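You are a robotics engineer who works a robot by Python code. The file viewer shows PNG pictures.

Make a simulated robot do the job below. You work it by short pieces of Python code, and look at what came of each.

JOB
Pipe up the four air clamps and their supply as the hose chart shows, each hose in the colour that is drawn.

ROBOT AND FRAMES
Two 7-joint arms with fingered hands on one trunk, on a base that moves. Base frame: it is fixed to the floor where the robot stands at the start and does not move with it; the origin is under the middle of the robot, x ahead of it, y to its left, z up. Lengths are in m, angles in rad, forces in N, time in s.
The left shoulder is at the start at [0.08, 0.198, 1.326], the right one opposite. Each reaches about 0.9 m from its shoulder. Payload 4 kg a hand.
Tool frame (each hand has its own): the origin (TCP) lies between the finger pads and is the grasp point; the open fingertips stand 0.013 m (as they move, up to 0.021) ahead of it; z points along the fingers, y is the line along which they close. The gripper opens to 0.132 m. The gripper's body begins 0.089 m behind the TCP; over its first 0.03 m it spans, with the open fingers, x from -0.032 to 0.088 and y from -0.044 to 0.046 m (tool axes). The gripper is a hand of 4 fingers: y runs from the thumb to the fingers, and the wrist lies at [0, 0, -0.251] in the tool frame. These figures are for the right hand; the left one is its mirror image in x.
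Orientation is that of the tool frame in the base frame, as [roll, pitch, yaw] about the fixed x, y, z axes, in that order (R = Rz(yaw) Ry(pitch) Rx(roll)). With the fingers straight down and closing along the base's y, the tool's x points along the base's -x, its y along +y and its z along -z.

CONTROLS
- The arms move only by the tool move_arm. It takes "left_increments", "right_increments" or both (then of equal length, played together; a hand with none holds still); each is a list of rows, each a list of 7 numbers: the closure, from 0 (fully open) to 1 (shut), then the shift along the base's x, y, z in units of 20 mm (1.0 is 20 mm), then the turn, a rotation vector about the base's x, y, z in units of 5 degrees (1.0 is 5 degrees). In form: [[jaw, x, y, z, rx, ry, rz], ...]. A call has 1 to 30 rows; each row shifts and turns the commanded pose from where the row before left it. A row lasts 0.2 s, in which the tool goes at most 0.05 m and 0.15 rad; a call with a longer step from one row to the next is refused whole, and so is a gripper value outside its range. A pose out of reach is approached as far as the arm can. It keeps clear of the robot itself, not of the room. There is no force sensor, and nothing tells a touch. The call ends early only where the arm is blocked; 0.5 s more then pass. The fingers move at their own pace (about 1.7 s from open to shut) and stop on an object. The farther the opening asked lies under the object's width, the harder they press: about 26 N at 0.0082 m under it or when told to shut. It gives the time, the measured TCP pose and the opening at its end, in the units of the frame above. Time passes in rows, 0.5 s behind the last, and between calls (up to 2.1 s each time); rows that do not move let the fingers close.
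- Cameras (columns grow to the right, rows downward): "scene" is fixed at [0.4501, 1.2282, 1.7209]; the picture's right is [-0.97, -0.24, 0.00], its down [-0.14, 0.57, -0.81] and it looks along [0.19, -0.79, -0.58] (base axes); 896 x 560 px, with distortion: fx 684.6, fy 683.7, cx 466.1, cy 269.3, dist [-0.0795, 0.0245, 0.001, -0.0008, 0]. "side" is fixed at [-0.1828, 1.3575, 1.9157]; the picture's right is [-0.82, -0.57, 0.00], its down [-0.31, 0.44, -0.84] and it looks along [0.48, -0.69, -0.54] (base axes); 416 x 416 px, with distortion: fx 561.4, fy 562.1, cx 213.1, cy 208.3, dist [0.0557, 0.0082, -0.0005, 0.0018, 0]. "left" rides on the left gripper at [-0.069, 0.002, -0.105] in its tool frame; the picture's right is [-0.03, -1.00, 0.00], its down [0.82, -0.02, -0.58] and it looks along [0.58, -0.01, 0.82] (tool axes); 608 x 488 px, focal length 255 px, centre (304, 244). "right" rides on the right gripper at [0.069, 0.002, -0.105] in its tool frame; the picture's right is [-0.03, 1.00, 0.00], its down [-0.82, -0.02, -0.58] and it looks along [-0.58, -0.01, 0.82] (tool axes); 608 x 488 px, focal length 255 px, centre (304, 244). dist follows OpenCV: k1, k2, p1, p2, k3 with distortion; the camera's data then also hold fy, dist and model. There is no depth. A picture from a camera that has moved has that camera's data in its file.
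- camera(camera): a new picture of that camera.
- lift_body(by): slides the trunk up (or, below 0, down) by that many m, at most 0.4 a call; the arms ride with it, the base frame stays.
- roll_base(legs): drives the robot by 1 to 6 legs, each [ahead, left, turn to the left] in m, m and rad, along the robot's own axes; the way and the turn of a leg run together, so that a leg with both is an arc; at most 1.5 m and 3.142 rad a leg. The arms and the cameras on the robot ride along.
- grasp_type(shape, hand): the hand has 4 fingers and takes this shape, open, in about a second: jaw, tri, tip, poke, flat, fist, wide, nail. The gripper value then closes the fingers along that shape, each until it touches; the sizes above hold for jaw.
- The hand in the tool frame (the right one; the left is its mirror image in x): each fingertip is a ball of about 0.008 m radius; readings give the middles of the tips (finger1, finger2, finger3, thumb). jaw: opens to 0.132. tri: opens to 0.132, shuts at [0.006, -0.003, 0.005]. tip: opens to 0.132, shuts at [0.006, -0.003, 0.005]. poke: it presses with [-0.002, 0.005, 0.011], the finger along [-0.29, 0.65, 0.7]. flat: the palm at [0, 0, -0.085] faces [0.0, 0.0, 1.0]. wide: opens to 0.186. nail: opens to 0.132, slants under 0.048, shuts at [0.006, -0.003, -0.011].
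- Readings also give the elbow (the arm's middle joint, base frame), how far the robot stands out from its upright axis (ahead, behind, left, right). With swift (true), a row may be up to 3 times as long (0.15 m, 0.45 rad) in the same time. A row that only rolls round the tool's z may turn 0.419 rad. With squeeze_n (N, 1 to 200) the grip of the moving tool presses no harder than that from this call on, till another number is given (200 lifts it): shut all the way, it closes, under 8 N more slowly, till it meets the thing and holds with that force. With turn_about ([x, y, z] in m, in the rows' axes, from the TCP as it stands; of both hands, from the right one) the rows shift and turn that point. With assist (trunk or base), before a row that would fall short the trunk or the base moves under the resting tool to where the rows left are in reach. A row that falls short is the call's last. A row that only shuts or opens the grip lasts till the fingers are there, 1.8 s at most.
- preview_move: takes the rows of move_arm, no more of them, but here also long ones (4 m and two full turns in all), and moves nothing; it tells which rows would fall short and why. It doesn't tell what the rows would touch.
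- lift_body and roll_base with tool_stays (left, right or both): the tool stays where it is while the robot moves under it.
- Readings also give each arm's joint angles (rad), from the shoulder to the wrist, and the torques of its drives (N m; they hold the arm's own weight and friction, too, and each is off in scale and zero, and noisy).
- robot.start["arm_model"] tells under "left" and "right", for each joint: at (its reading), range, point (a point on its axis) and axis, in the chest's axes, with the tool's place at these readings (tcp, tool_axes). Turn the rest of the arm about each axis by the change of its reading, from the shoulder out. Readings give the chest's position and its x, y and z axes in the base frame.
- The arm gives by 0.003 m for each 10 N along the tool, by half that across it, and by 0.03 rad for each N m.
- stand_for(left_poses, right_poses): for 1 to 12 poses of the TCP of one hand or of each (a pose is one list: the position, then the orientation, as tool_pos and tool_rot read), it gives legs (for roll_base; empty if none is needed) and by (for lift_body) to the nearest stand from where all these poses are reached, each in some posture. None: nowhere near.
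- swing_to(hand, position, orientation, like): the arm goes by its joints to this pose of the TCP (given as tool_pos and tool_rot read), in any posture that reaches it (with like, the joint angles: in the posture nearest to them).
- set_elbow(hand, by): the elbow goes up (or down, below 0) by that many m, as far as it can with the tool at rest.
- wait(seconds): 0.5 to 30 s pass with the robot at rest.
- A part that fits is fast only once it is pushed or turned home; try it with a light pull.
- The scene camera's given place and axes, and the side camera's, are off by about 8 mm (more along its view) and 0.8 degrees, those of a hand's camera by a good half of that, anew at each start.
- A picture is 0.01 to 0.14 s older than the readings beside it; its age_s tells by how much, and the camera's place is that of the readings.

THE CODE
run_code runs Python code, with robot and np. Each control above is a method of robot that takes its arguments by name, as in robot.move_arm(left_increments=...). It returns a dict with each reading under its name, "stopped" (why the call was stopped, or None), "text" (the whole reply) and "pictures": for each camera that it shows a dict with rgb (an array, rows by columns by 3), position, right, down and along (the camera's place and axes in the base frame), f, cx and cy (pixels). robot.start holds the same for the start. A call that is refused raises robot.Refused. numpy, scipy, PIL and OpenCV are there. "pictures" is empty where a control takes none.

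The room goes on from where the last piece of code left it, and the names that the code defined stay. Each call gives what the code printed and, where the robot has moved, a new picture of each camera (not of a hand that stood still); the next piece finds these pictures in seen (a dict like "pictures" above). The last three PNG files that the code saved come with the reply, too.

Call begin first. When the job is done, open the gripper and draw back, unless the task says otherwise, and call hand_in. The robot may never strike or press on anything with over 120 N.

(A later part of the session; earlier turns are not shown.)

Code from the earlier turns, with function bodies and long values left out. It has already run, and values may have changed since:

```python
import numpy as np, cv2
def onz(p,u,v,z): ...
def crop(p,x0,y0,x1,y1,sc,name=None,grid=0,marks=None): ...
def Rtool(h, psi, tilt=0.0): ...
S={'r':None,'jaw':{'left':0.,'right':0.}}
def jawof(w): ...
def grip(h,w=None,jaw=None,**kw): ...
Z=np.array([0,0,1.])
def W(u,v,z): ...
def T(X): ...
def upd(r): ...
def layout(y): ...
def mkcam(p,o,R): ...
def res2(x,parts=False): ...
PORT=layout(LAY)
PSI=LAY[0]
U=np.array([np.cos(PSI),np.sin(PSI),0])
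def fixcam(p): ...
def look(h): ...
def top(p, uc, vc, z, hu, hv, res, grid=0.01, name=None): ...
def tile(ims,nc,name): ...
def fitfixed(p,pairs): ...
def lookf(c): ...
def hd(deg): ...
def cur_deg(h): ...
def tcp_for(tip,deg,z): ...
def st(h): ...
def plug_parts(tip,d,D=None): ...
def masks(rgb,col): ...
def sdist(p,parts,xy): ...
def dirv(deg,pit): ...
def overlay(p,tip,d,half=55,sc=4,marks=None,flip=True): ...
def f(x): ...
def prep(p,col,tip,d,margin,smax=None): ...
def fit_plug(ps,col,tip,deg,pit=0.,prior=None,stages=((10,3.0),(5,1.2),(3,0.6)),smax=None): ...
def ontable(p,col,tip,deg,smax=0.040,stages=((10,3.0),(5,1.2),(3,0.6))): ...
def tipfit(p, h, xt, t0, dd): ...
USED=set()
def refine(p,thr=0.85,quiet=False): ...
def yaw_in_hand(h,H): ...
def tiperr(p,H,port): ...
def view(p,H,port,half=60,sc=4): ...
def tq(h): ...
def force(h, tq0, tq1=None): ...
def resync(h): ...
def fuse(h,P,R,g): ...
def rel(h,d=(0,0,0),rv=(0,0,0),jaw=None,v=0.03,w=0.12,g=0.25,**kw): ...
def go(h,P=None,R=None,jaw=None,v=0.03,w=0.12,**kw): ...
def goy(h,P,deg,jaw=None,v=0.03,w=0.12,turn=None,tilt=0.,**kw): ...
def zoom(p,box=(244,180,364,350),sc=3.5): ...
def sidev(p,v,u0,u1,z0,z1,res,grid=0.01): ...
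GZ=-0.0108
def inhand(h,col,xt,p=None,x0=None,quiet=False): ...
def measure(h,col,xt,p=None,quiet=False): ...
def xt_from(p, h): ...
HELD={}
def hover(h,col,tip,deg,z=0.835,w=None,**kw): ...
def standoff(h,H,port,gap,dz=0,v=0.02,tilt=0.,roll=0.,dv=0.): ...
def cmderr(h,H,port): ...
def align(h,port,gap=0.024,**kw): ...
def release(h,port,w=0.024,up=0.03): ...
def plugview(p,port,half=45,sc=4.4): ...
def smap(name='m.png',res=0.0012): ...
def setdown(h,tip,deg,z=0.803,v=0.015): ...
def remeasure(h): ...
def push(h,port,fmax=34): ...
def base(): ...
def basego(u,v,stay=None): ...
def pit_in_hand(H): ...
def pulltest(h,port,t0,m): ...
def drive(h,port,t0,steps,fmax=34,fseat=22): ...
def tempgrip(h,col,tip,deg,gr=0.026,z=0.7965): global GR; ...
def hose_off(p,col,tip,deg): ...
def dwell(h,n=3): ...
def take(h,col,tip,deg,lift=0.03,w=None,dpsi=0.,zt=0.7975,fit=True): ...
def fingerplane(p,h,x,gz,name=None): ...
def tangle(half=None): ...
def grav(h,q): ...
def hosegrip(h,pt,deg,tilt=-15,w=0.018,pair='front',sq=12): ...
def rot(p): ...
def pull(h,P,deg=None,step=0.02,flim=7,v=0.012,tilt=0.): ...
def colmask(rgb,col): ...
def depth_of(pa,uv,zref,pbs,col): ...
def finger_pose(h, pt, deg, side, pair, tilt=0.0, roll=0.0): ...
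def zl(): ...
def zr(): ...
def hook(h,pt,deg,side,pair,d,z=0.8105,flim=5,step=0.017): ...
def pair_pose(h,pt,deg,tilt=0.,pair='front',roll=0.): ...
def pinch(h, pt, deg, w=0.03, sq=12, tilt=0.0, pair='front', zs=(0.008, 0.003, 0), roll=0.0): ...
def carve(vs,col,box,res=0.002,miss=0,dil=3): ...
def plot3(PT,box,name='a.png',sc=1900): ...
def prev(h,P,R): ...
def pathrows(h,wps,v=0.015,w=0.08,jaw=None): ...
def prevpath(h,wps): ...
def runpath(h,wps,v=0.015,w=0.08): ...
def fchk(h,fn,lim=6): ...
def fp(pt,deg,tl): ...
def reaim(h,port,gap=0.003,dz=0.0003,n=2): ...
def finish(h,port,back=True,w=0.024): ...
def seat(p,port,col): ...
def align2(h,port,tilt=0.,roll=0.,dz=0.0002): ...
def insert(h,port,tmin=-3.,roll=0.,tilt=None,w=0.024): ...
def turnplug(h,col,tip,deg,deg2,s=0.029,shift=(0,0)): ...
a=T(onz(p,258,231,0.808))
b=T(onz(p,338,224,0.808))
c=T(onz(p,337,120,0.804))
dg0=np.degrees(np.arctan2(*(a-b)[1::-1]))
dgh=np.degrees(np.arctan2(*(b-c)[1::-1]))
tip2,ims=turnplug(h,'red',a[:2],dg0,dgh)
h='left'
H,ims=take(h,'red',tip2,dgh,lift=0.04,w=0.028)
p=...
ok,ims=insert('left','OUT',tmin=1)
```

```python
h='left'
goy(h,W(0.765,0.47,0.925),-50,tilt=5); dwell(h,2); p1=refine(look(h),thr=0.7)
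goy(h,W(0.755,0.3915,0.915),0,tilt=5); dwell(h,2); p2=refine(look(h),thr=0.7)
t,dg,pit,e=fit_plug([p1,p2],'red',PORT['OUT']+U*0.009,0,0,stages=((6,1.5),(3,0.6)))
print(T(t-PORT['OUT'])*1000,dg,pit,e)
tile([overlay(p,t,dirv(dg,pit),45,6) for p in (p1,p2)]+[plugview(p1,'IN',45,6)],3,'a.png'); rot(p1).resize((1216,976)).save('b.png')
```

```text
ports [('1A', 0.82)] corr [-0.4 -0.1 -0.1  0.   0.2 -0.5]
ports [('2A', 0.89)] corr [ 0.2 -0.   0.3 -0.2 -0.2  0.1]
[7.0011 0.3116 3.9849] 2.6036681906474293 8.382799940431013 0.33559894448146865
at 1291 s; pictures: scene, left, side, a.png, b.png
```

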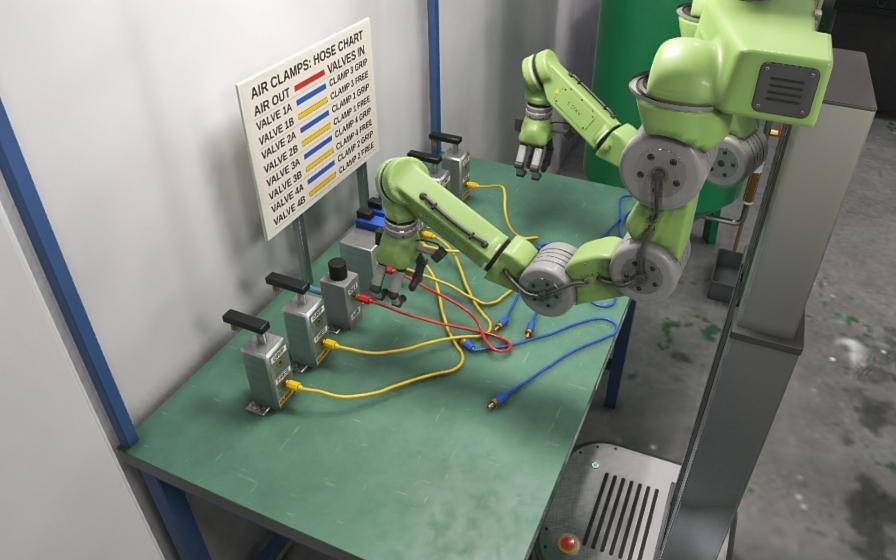

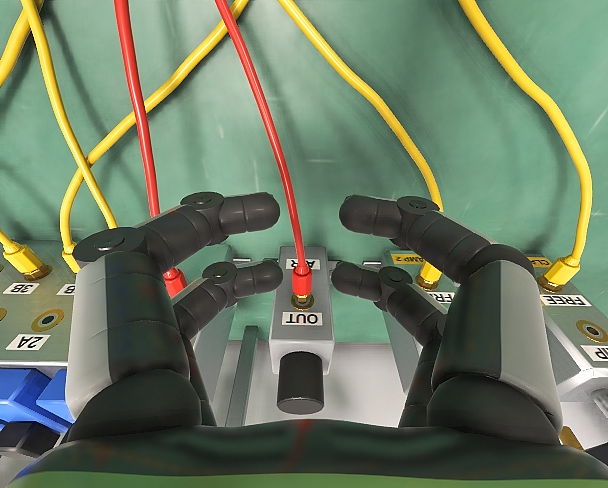

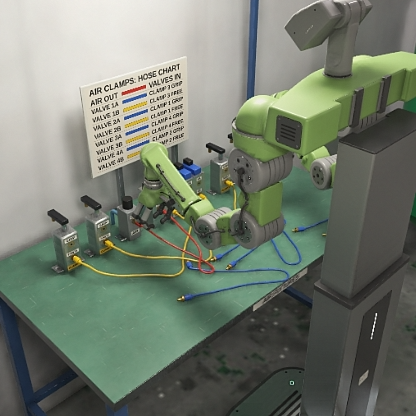

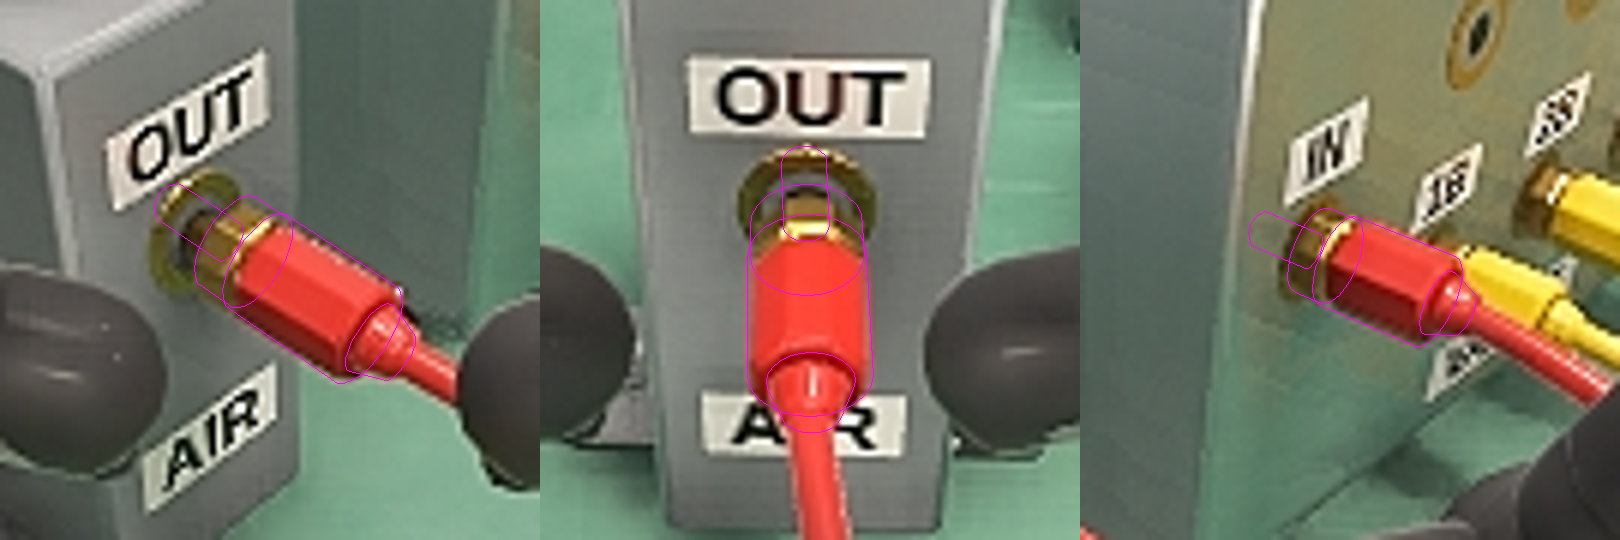

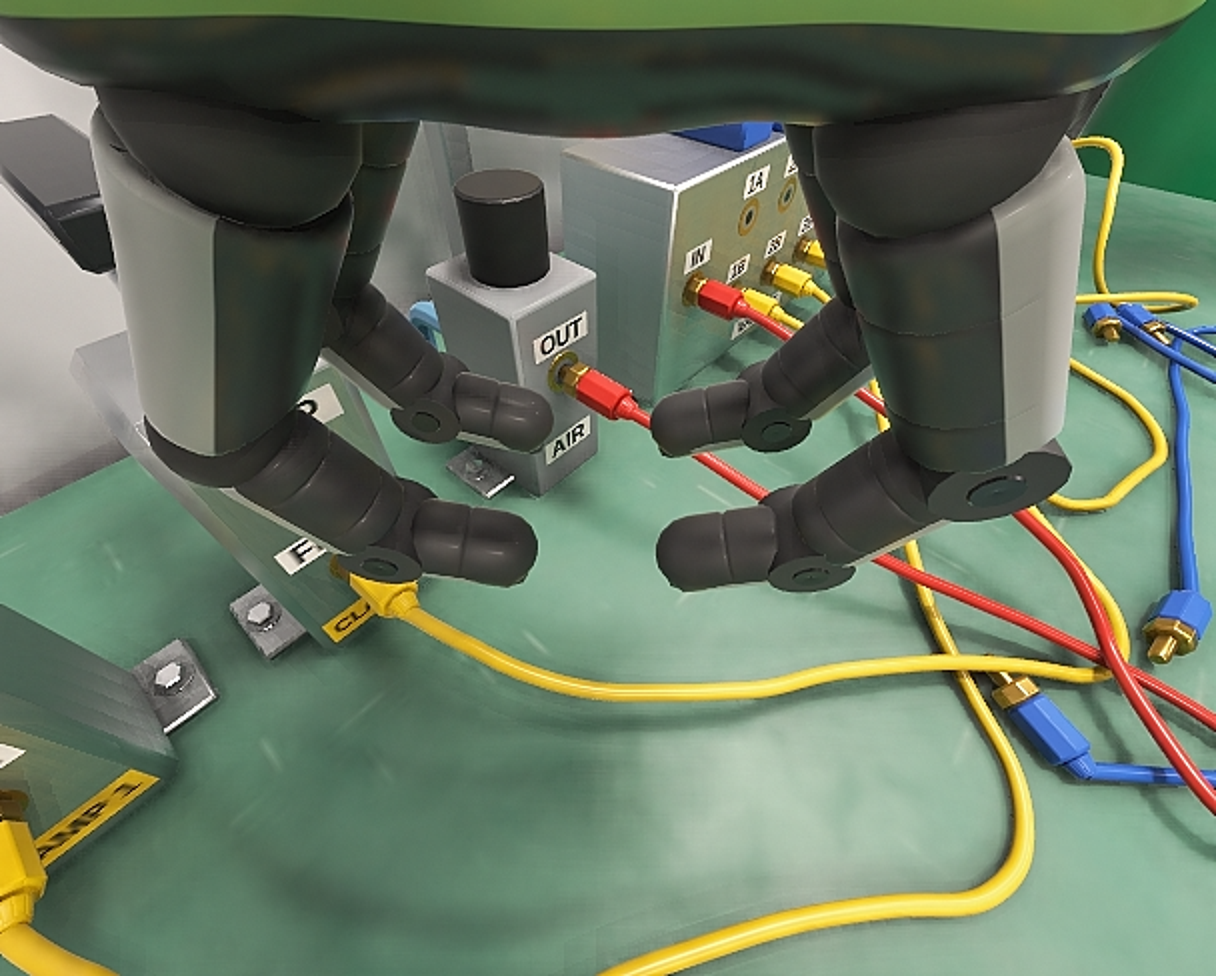

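```python
h='left'; port='OUT'; USED.discard(port)
R=Rtool(h,PSI); gp=PORT[port]+W(-0.0285,-0.0005,-0.0022); P=gp-R@np.array([0.018,0,GZ])
go(h,P+Z*0.025,R,jaw=jawof(0.026),v=0.012); dwell(h,2); t0=tq(h)
go(h,P,v=0.006); dwell(h,2); print(force(h,t0).round(1)); p=look(h); ims=[crop(p,204,230,404,400,2.5).rotate(180)]
t0=tq(h); S['t0']=t0
grip(h,jaw=1.0,squeeze_n=8); grip(h,jaw=1.0,squeeze_n=24); dwell(h,2); print(force(h,t0).round(1),np.array(S['r'][h+'_fingertips'])[:,1])
ims.append(crop(look(h),204,230,404,400,2.5).rotate(180))
rel(h,(0,0.0,0.0022),g=0); dwell(h,2); print(force(h,t0).round(1)); p=look(h)
H=(np.array([0.054,0,GZ]),np.array([1.,0,0])); HELD[h]=dict(col='red',xt=0.054,H=H); print(tiperr(p,H,port)*1000); ims.append(view(p,H,port,50))
tile(ims,3,'a.png')
```

```text
[ 0.4  0.  -0.4]
[-0.7  0.2  2. ] [ 0.0071  0.012  -0.013  -0.0088]
[-0.1  0.2  3.5]
[ 6.9483 -1.2907  0.1175]
at 1300 s; pictures: scene, left, side, a.png
```

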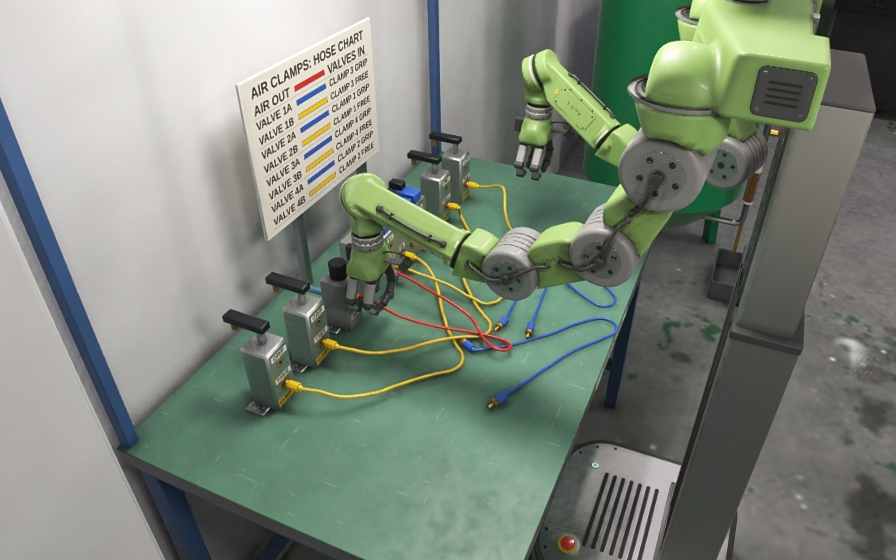

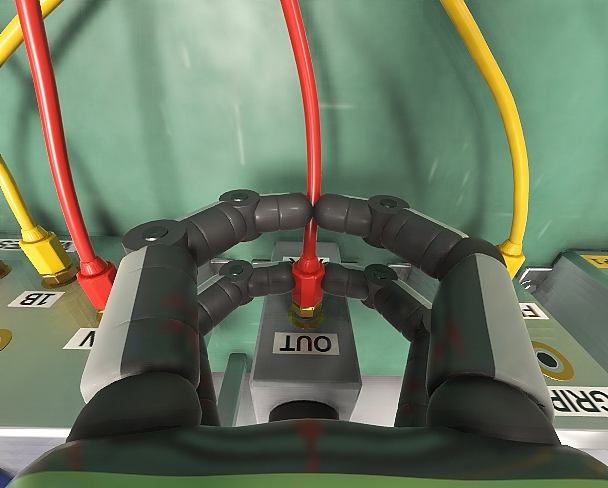

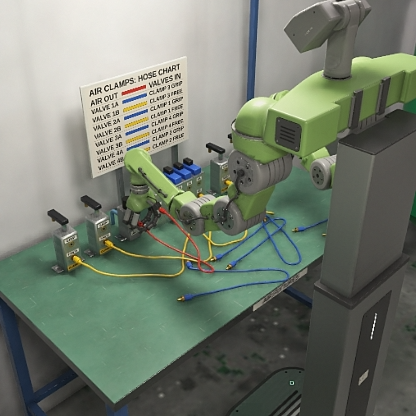

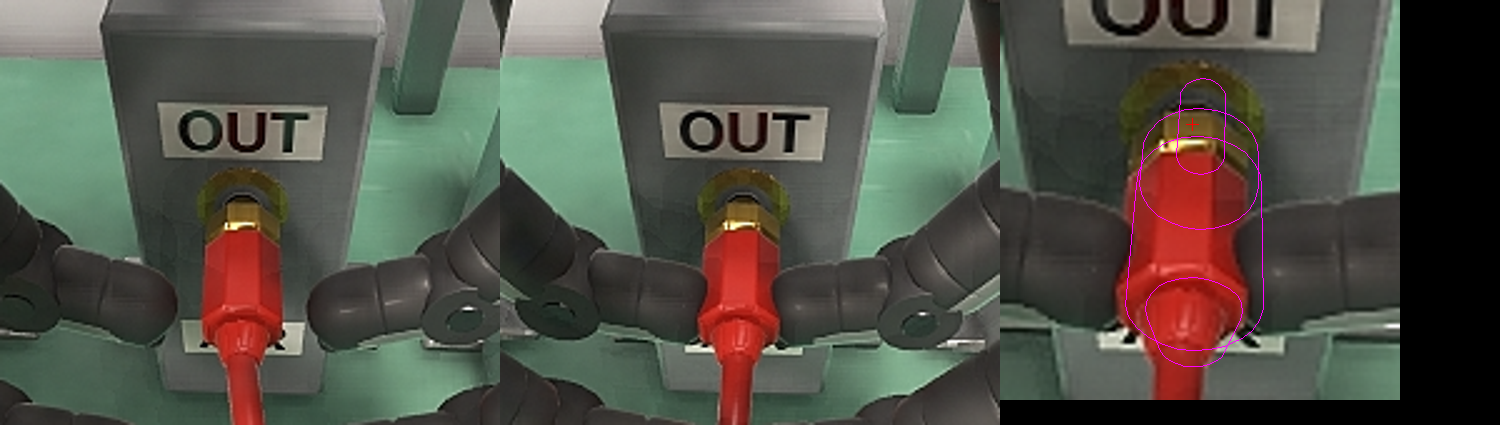

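```python
rel(h,W(0,0.0006,0),g=0)
ok,p,c,m=drive(h,port,S['t0'],[0.003,0.003]+[0.002]*6); print(ok,c,m)
ims=[view(p,H,port,50)]
if ok: ok=pulltest(h,port,S['t0'],m); ims.append(view(look(h),H,port,50))
else: rel(h,U*(m-c)/1000,g=0,v=0.004)
tile(ims,2,'a.png')
```

```text
11/8.1:6(1,2) 14/8.0:11(2,1) 16/9.1:17(0,-2) 18/12.5:14(1,1) SNAP 20/12.5:17(-0,-2) 22/14.6:21(2,-2)
True 21.596761037609333 14.57289536395571
pull: cmd 10.1 depth 12.0 F [-13.3   1.8   4.9]
at 1305 s; pictures: scene, left, side, a.png
```

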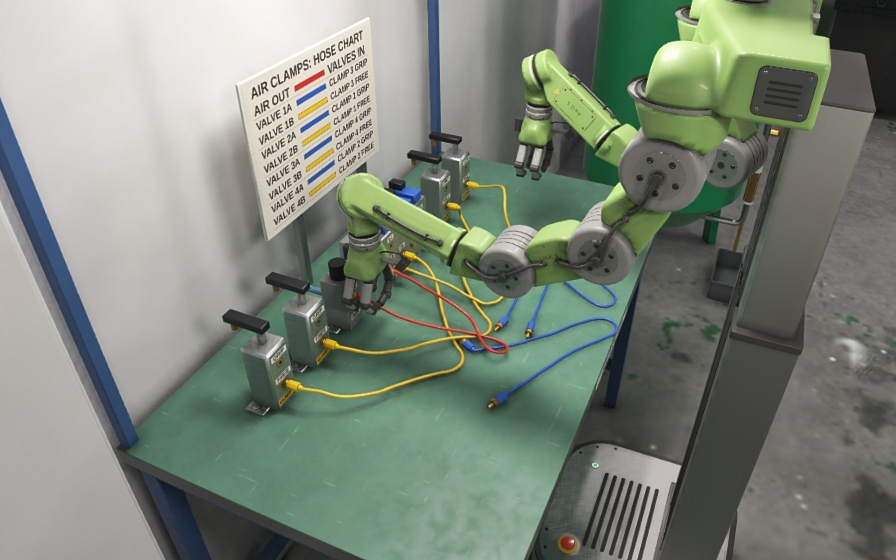

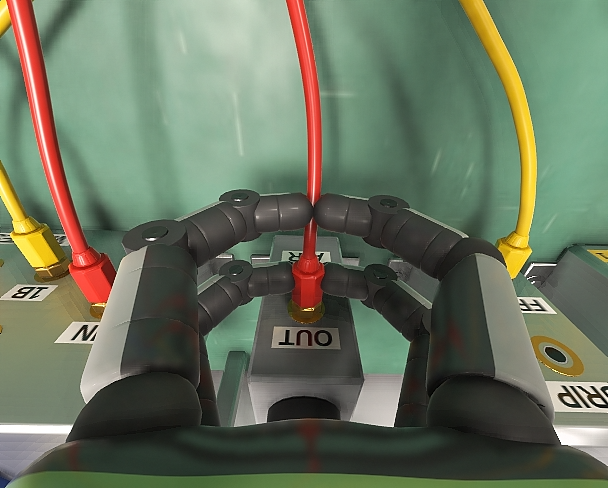

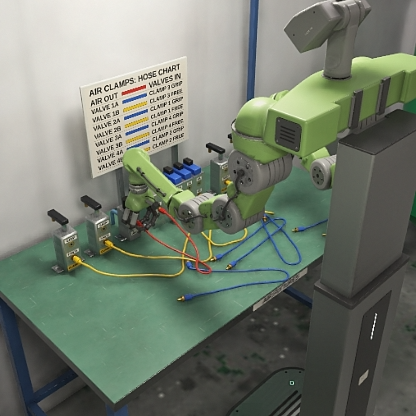

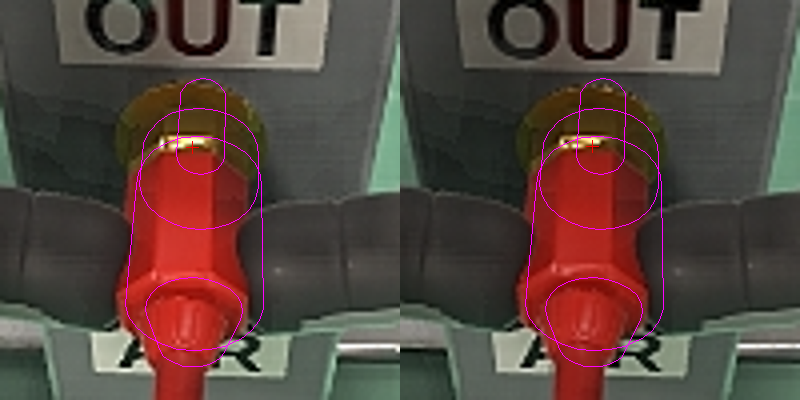

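```python
h='left'
o=finish(h,'OUT')
goy(h,W(0.765,0.47,0.925),-50,tilt=5); dwell(h,2); p1=refine(look(h),thr=0.7); print(seat(p1,'OUT','red'),seat(p1,'IN','red'))
tile([o,plugview(p1,'OUT',45,4.4),plugview(p1,'IN',45,4.4)],3,'b.png')
goy(h,W(0.70,0.40,0.95),0)
basego(-0.02,0.16); st(h); st('right')
goy(h,W(0.50,0.33,0.95),0,jaw=0.); pa=look(h)
top(pa,0.53,0.30,0.805,0.17,0.26,0.0005,0.02,'a.png')
```

```text
ports [('1A', 0.83)] corr [ 0.  -0.1  0.3 -0.4 -0.1 -0. ]
(14.4, 0.36) (13.3, 0.4)
base [-0.019  0.16   0.01 ] chest z 1.3089
left uvz [0.4577 0.3365 0.9527] deg -0.0 zax [ 0.007  -0.0006 -1.    ] w 0.025 q [-0.056, -0.286, 1.29, 1.065, 1.829, 2.88, 0.307]
right uvz [ 0.4077 -0.1497  0.9666] deg -0.1 zax [ 0.024  -0.0016 -0.9997] w 0.0247 q [0.325, -0.539, 1.517, 1.098, 1.887, 2.824, -0.003]
(pose off by [ 3.6  1.1 -3.4] mm)
at 1317 s; pictures: scene, right, left, side, b.png, a.png
```

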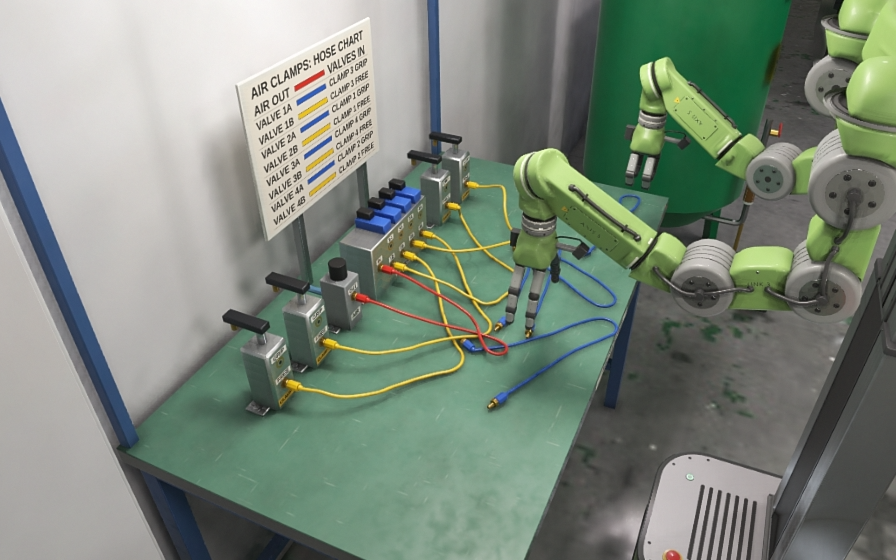

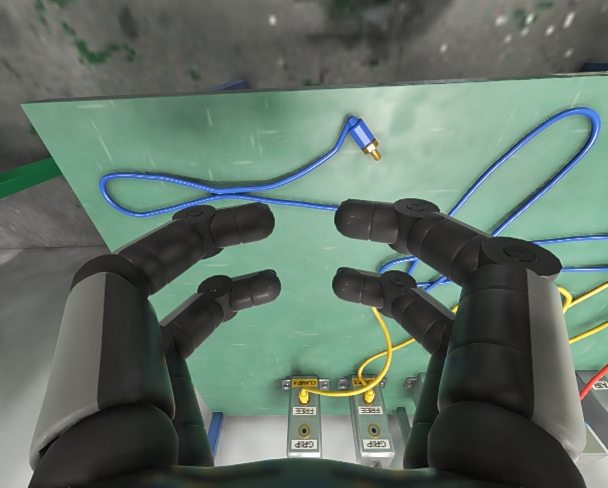

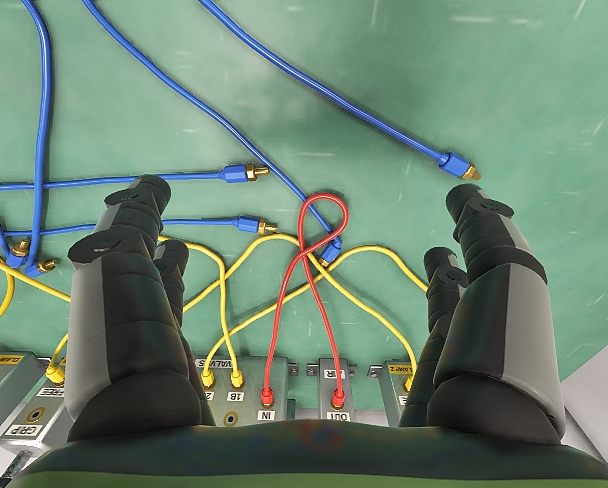

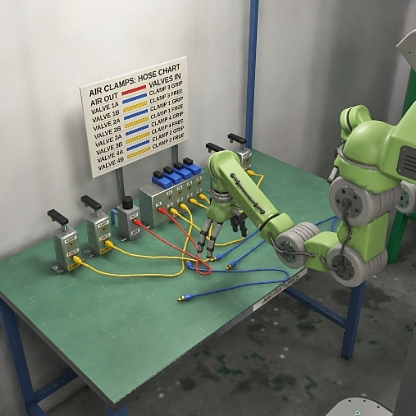

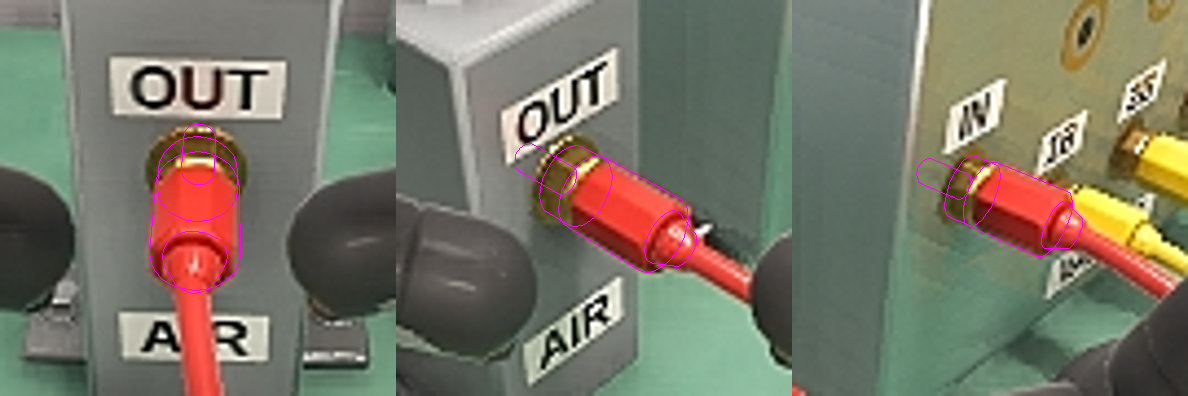

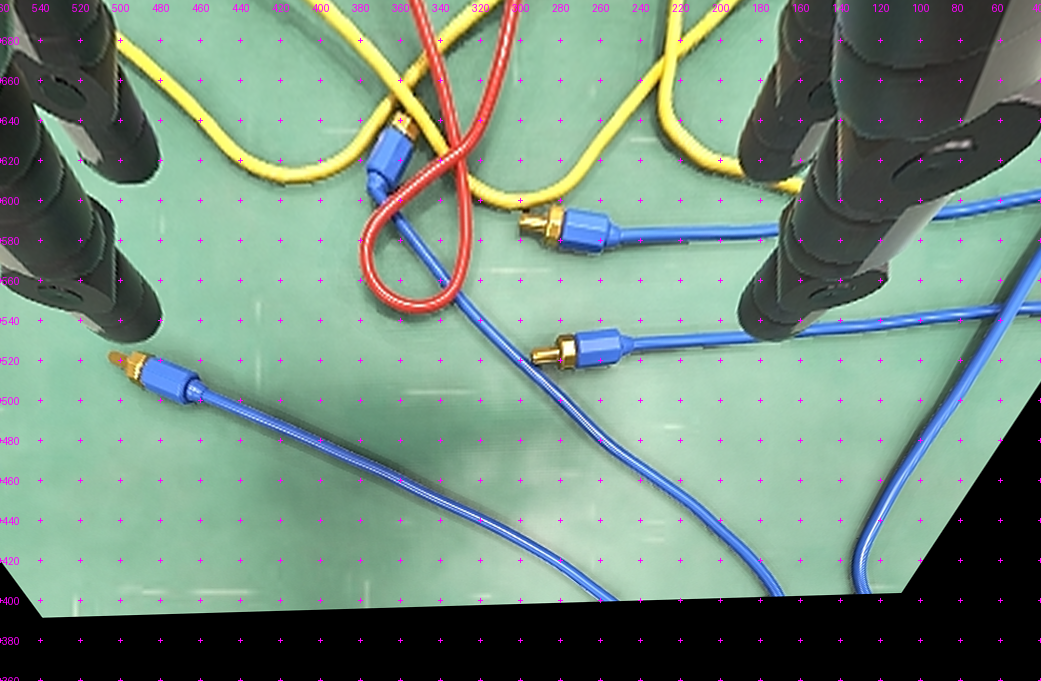

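```python
h='left'
basego(-0.15,0.05); st(h); st('right')
goy(h,W(0.36,0.20,0.90),-40); dwell(h,2); pa=look(h)
goy(h,W(0.36,0.16,0.90),0); dwell(h,2); pb=look(h)
tile([top(p,0.42,0.16,0.804,0.08,0.11,0.00025,0.01) for p in (pa,pb)],2,'a.png')
```

```text
base [-0.144  0.045  0.004] chest z 1.3095
left uvz [0.3717 0.2196 0.9474] deg 0.1 zax [ 0.001  -0.0016 -1.    ] w 0.1313 q [-0.065, -0.047, 1.094, 1.007, 1.878, 2.829, 0.365]
right uvz [ 0.2793 -0.263   0.9656] deg -0.0 zax [ 0.022  -0.0016 -0.9998] w 0.0247 q [0.326, -0.539, 1.517, 1.096, 1.887, 2.824, -0.005]
at 1324 s; pictures: scene, right, left, side, a.png
```

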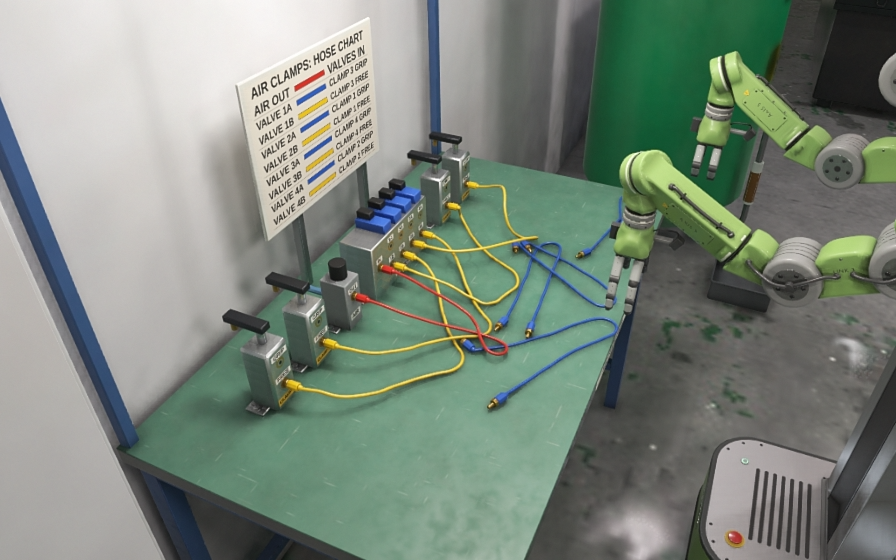

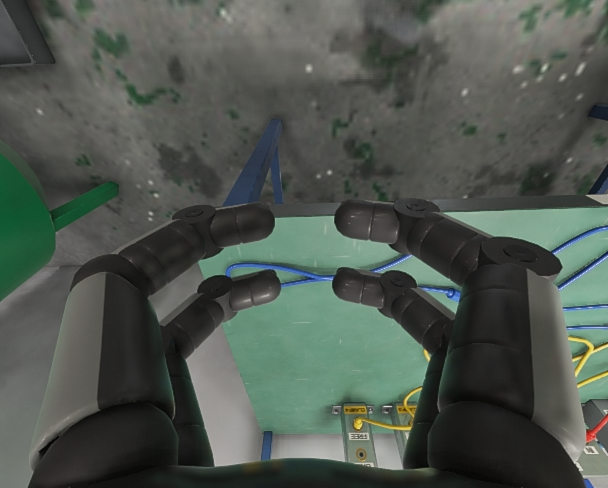

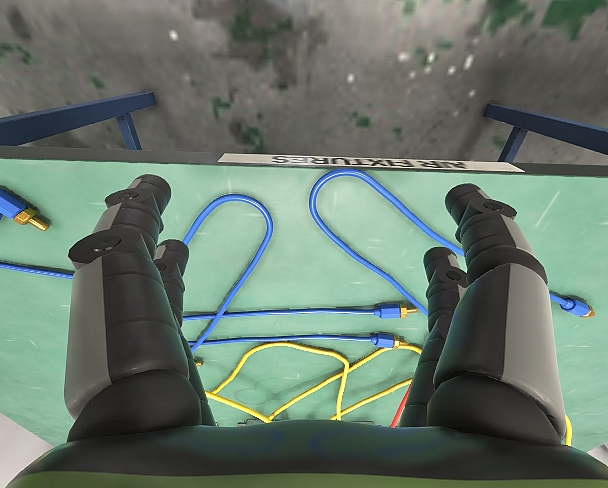

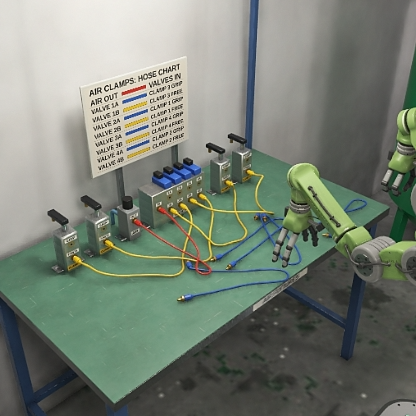

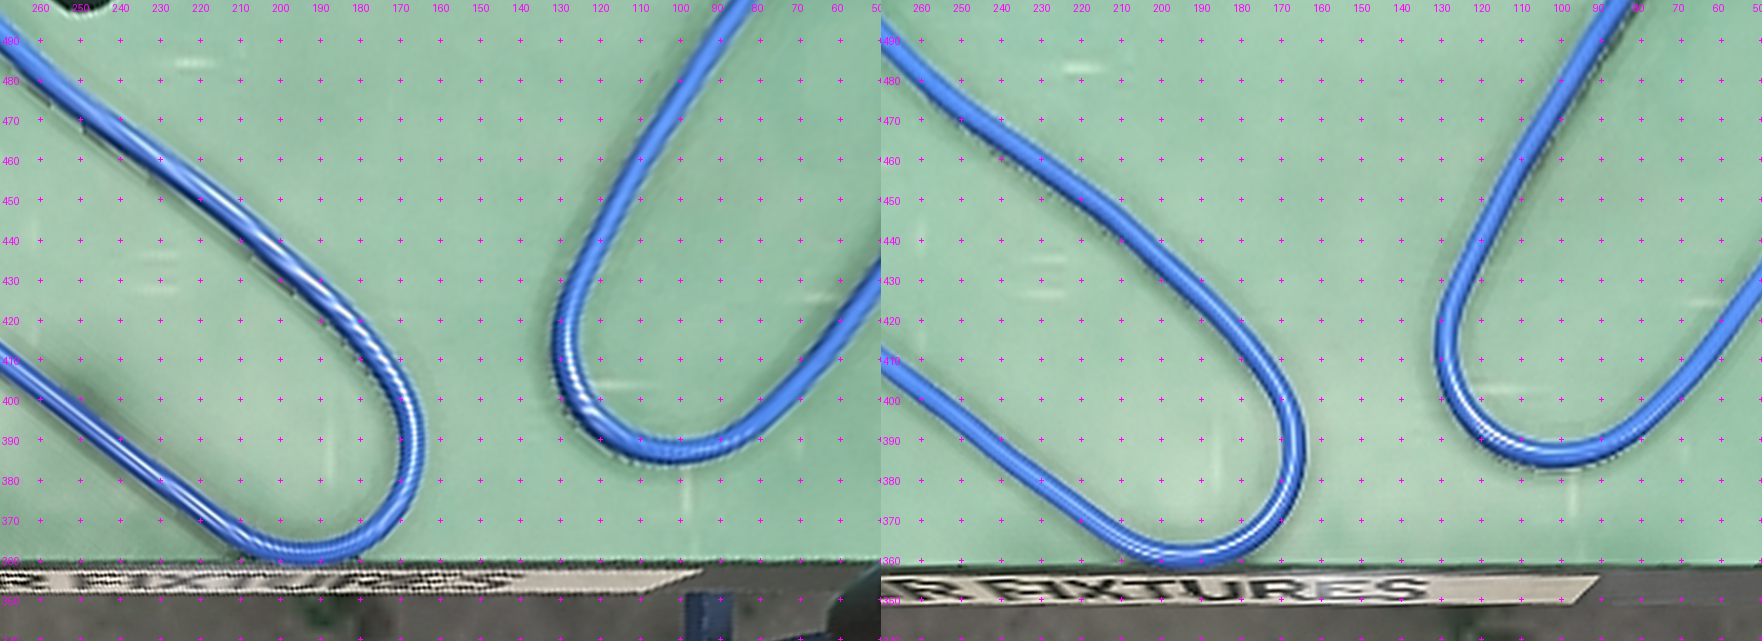

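```python
h='left'
ok=pinch(h,(0.385,0.1668,0.8055),-5,w=0.02,tilt=18,pair='rear',zs=(0.008,0.003,0)); ims=[rot(look(h))]
if ok:
    for wp in (((0.385,0.14,0.84),-5,20),((0.345,0.11,0.87),-10,25),((0.36,0.14,0.97),-10,38)):
        ok=fchk(h,lambda:runpath(h,[wp],v=0.012,w=0.06),lim=7); ims.append(crop(lookf('scene'),420,200,700,424,2.17))
        if not ok: break
tile(ims,2,'a.png')
```

```text
dz 0 F [ 0.1  0.3 -6.6] gaps rear/front [0.0154 0.0098]
[0.384 0.14  0.84 ] F [-0.7 -0.5  5.6]
[0.344 0.11  0.87 ] F [ 0.3 -0.2  1.1]
[0.36  0.141 0.969] F [ 3.4 -0.5 -1.6]
at 1337 s; pictures: scene, left, side, a.png
```

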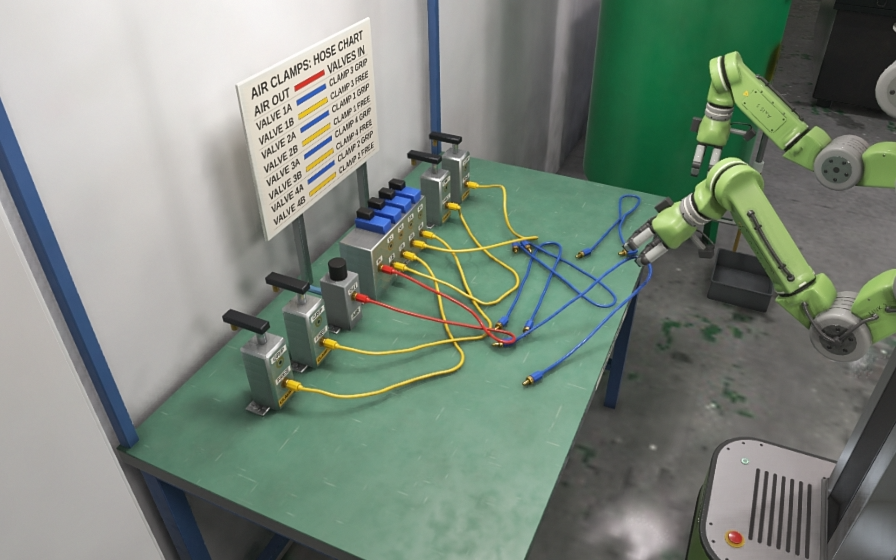

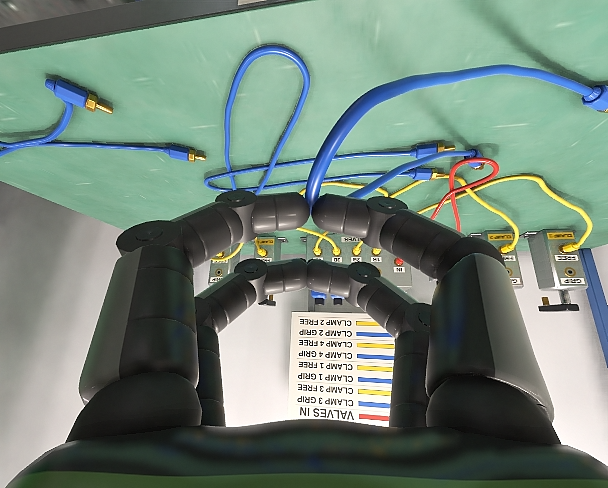

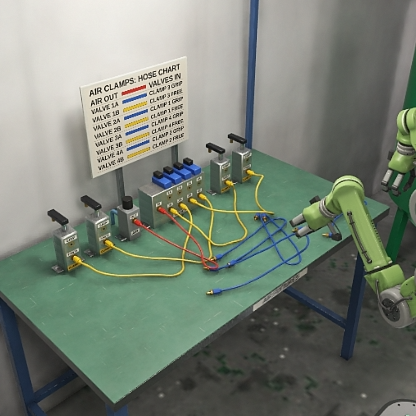

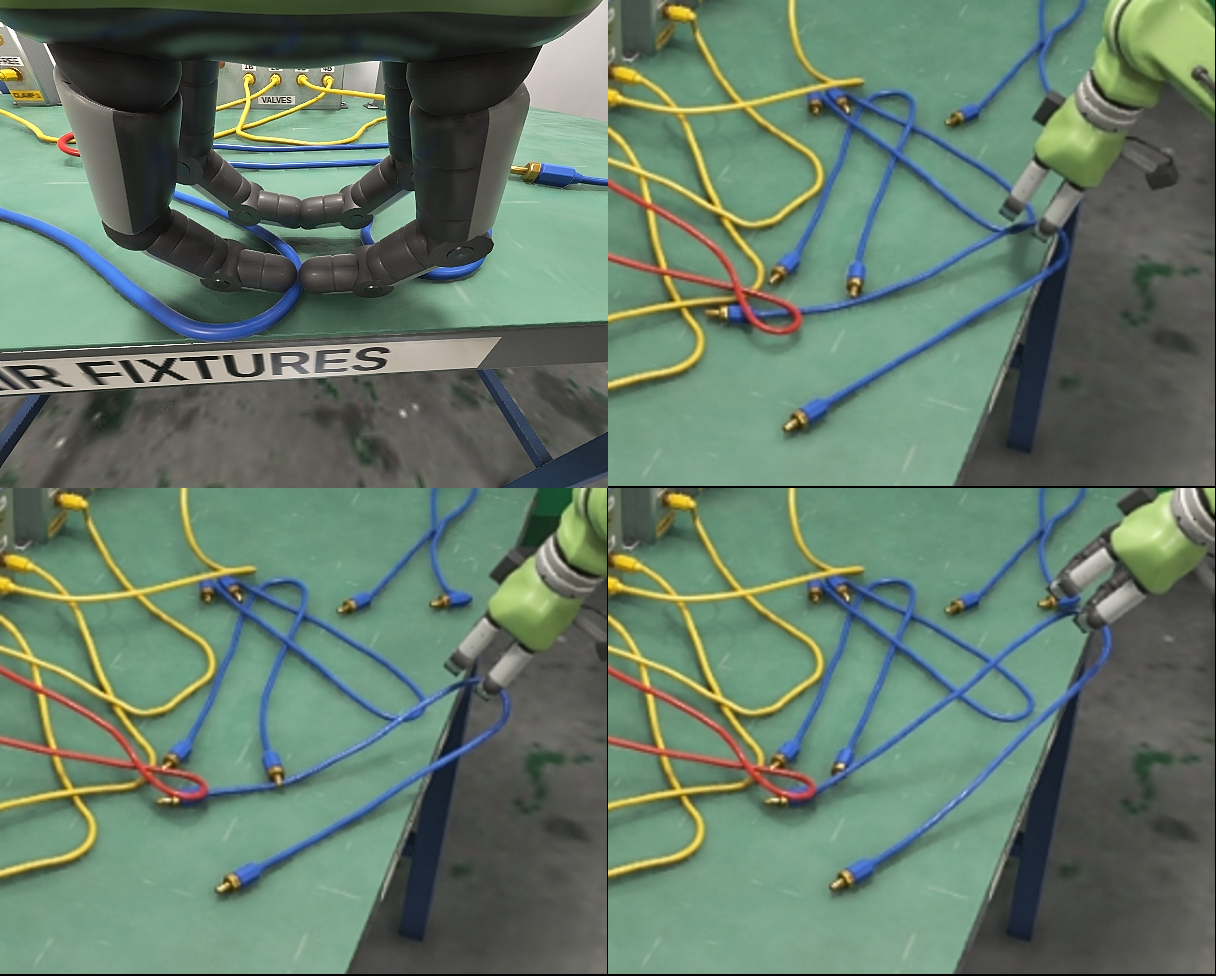

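```python
h='left'; ims=[]
for wp in (((0.345,0.16,1.04),-5,45),((0.37,0.24,1.12),5,50),((0.42,0.33,1.17),15,55),((0.44,0.38,1.25),20,55)):
    ok=fchk(h,lambda:runpath(h,[wp],v=0.012,w=0.06),lim=7); ims.append(crop(lookf('scene'),400,120,760,424,1.6))
    if not ok: break
tile(ims,2,'a.png'); print('elbow',T(np.array(S['r']['left_elbow'])))
```

```text
[0.346 0.16  1.04 ] F [ 0.5  0.4 -0.4]
[0.37 0.24 1.12] F [-1.7  0.4 -0.6]
[0.42 0.33 1.17] F [-1.2 -0.2 -0.2]
[0.44 0.38 1.25] F [ 0.5  0.3 -0.6]
elbow [0.1288 0.2836 1.1118]
at 1348 s; pictures: scene, left, side, a.png
```

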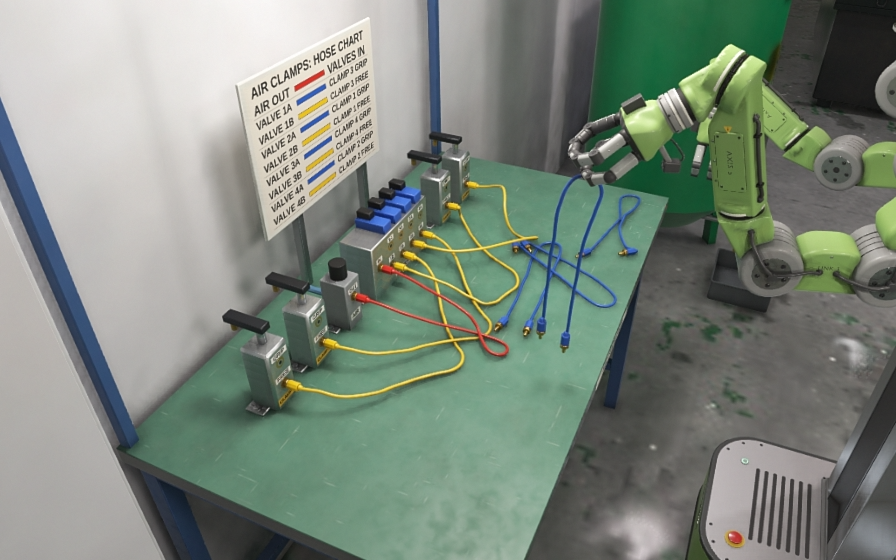

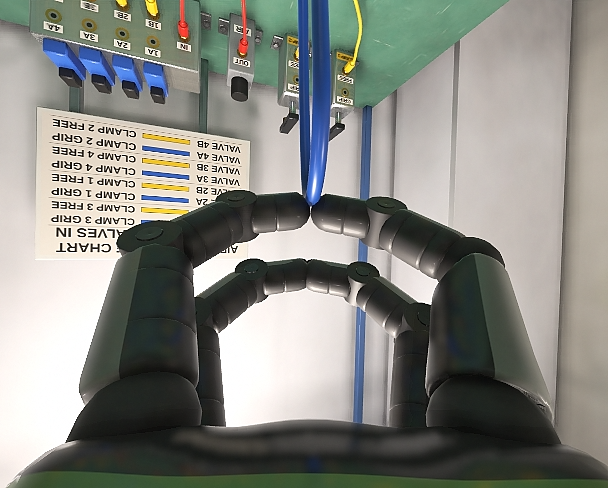

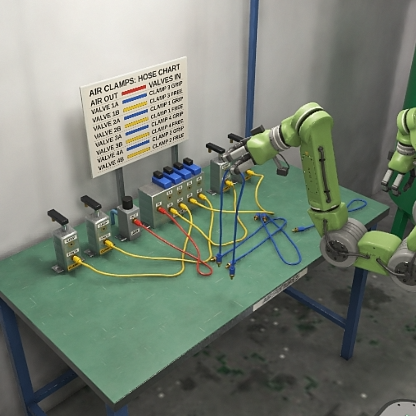

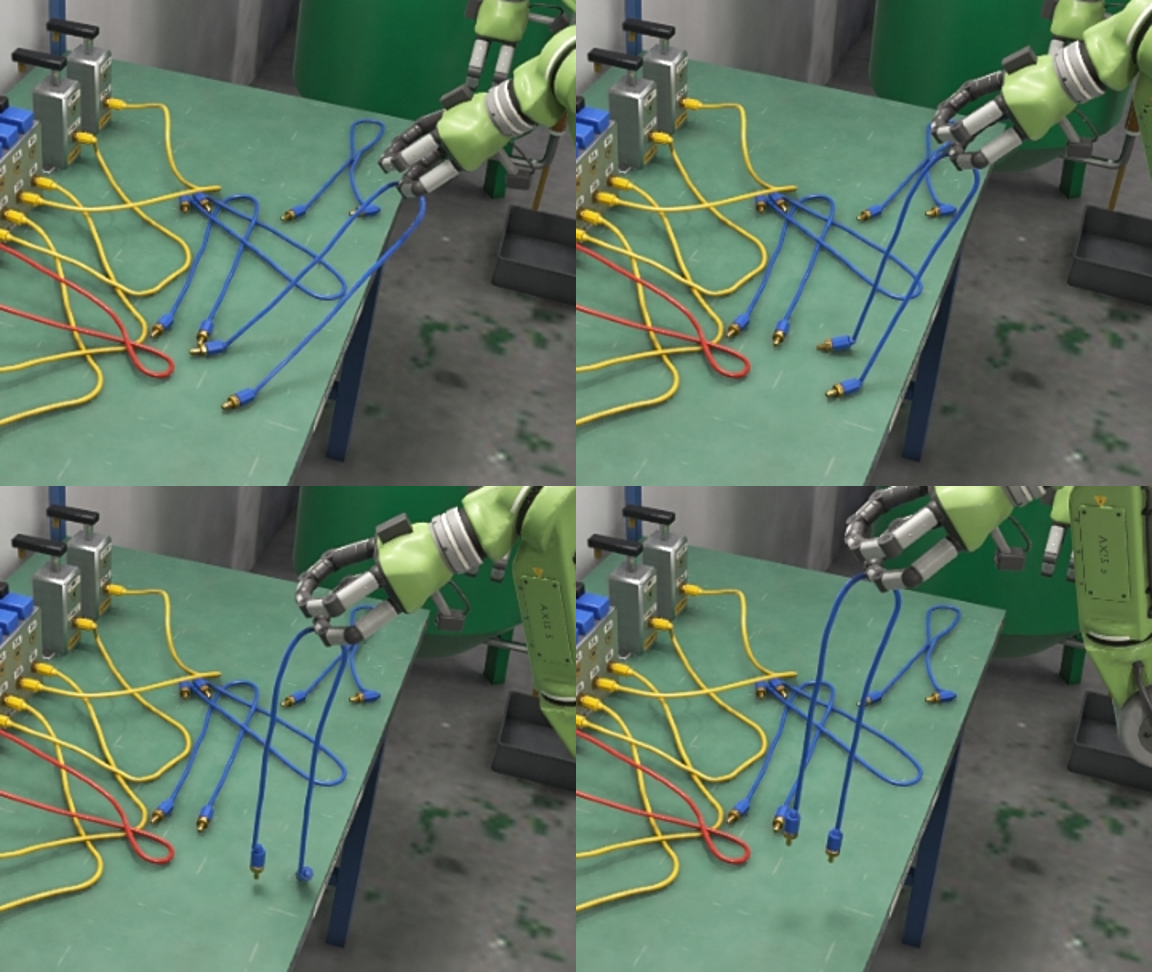

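```python
h='left'
basego(0.10,0.17); st(h); st('right')
wps=[((0.72,0.68,1.23),55,55),((0.77,0.79,1.20),80,55),((0.765,0.79,1.17),82,55),((0.725,0.785,1.13),85,52),((0.64,0.78,1.05),88,42),((0.54,0.775,0.96),90,30),((0.44,0.77,0.87),90,20),((0.385,0.77,0.825),90,18)]
print(prevpath(h,wps))
```

```text
base [0.091 0.17  0.003] chest z 1.2899
left uvz [0.684  0.4998 1.2502] deg 19.7 zax [ 0.7703  0.2789 -0.5735] w 0.0 q [0.187, 0.195, 1.087, 1.587, 2.046, 2.464, 0.658]
right uvz [ 0.5204 -0.1404  0.9657] deg -0.2 zax [ 0.02   -0.0027 -0.9998] w 0.0247 q [0.325, -0.567, 1.635, 1.018, 1.845, 2.868, -0.045]
every row is in reach
at 1353 s; pictures: scene, right, left, side
```

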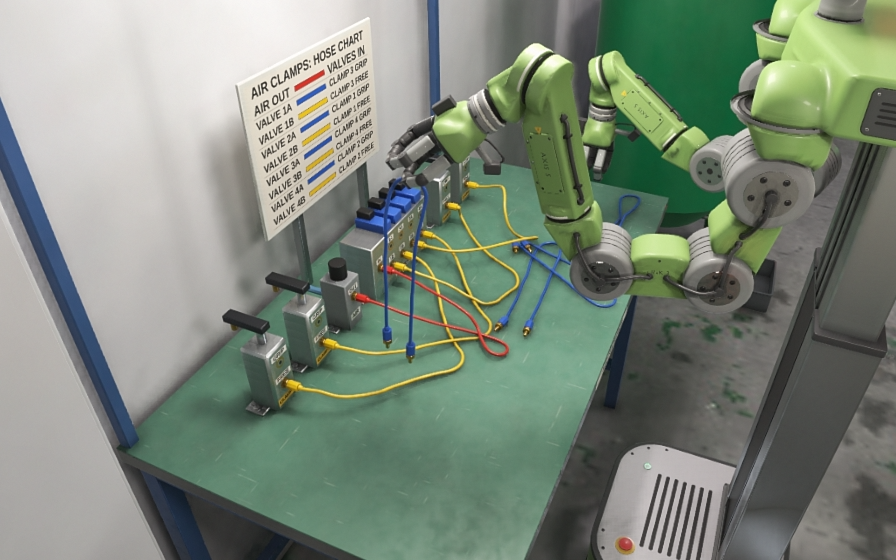

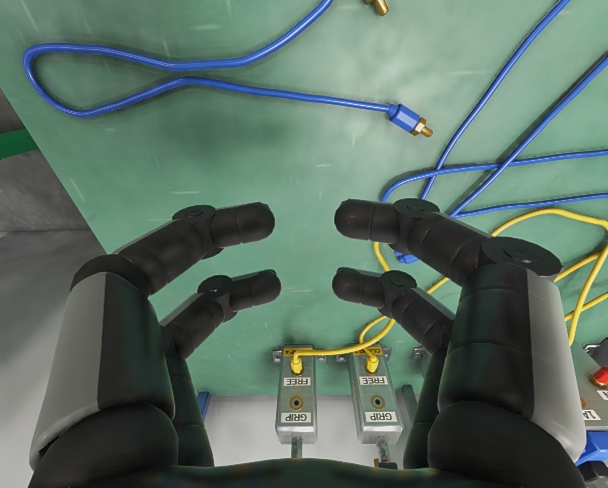

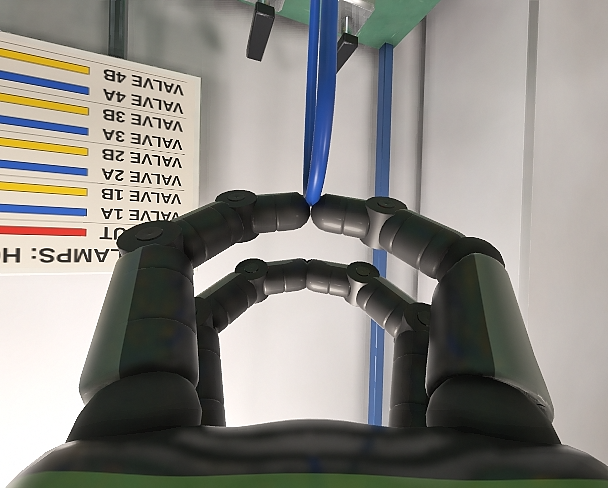

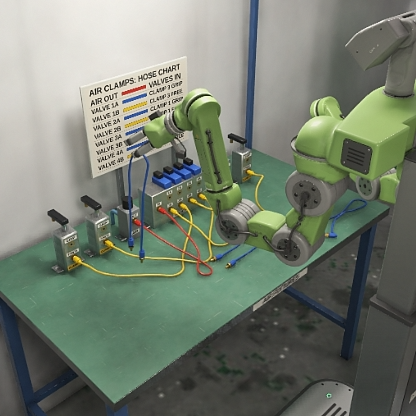

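```python
h='left'; ims=[]
runpath(h,wps[:2],v=0.012,w=0.06); upd(robot.wait(seconds=2)); ims.append(crop(lookf('scene'),150,200,600,560,1.35))
if not S['short']: runpath(h,wps[2:6],v=0.012,w=0.06); ims.append(crop(lookf('scene'),150,200,600,560,1.35))
if not S['short']: runpath(h,wps[6:],v=0.012,w=0.06); ims.append(crop(lookf('scene'),150,200,600,560,1.35))
st(h); tile(ims,3,'a.png')
```

```text
left uvz [0.384  0.7692 0.8251] deg 89.9 zax [ 0.0031  0.3051 -0.9523] w 0.0 q [0.991, -0.042, 0.431, 1.578, 2.258, 2.101, 1.384]
at 1375 s; pictures: scene, left, side, a.png
```

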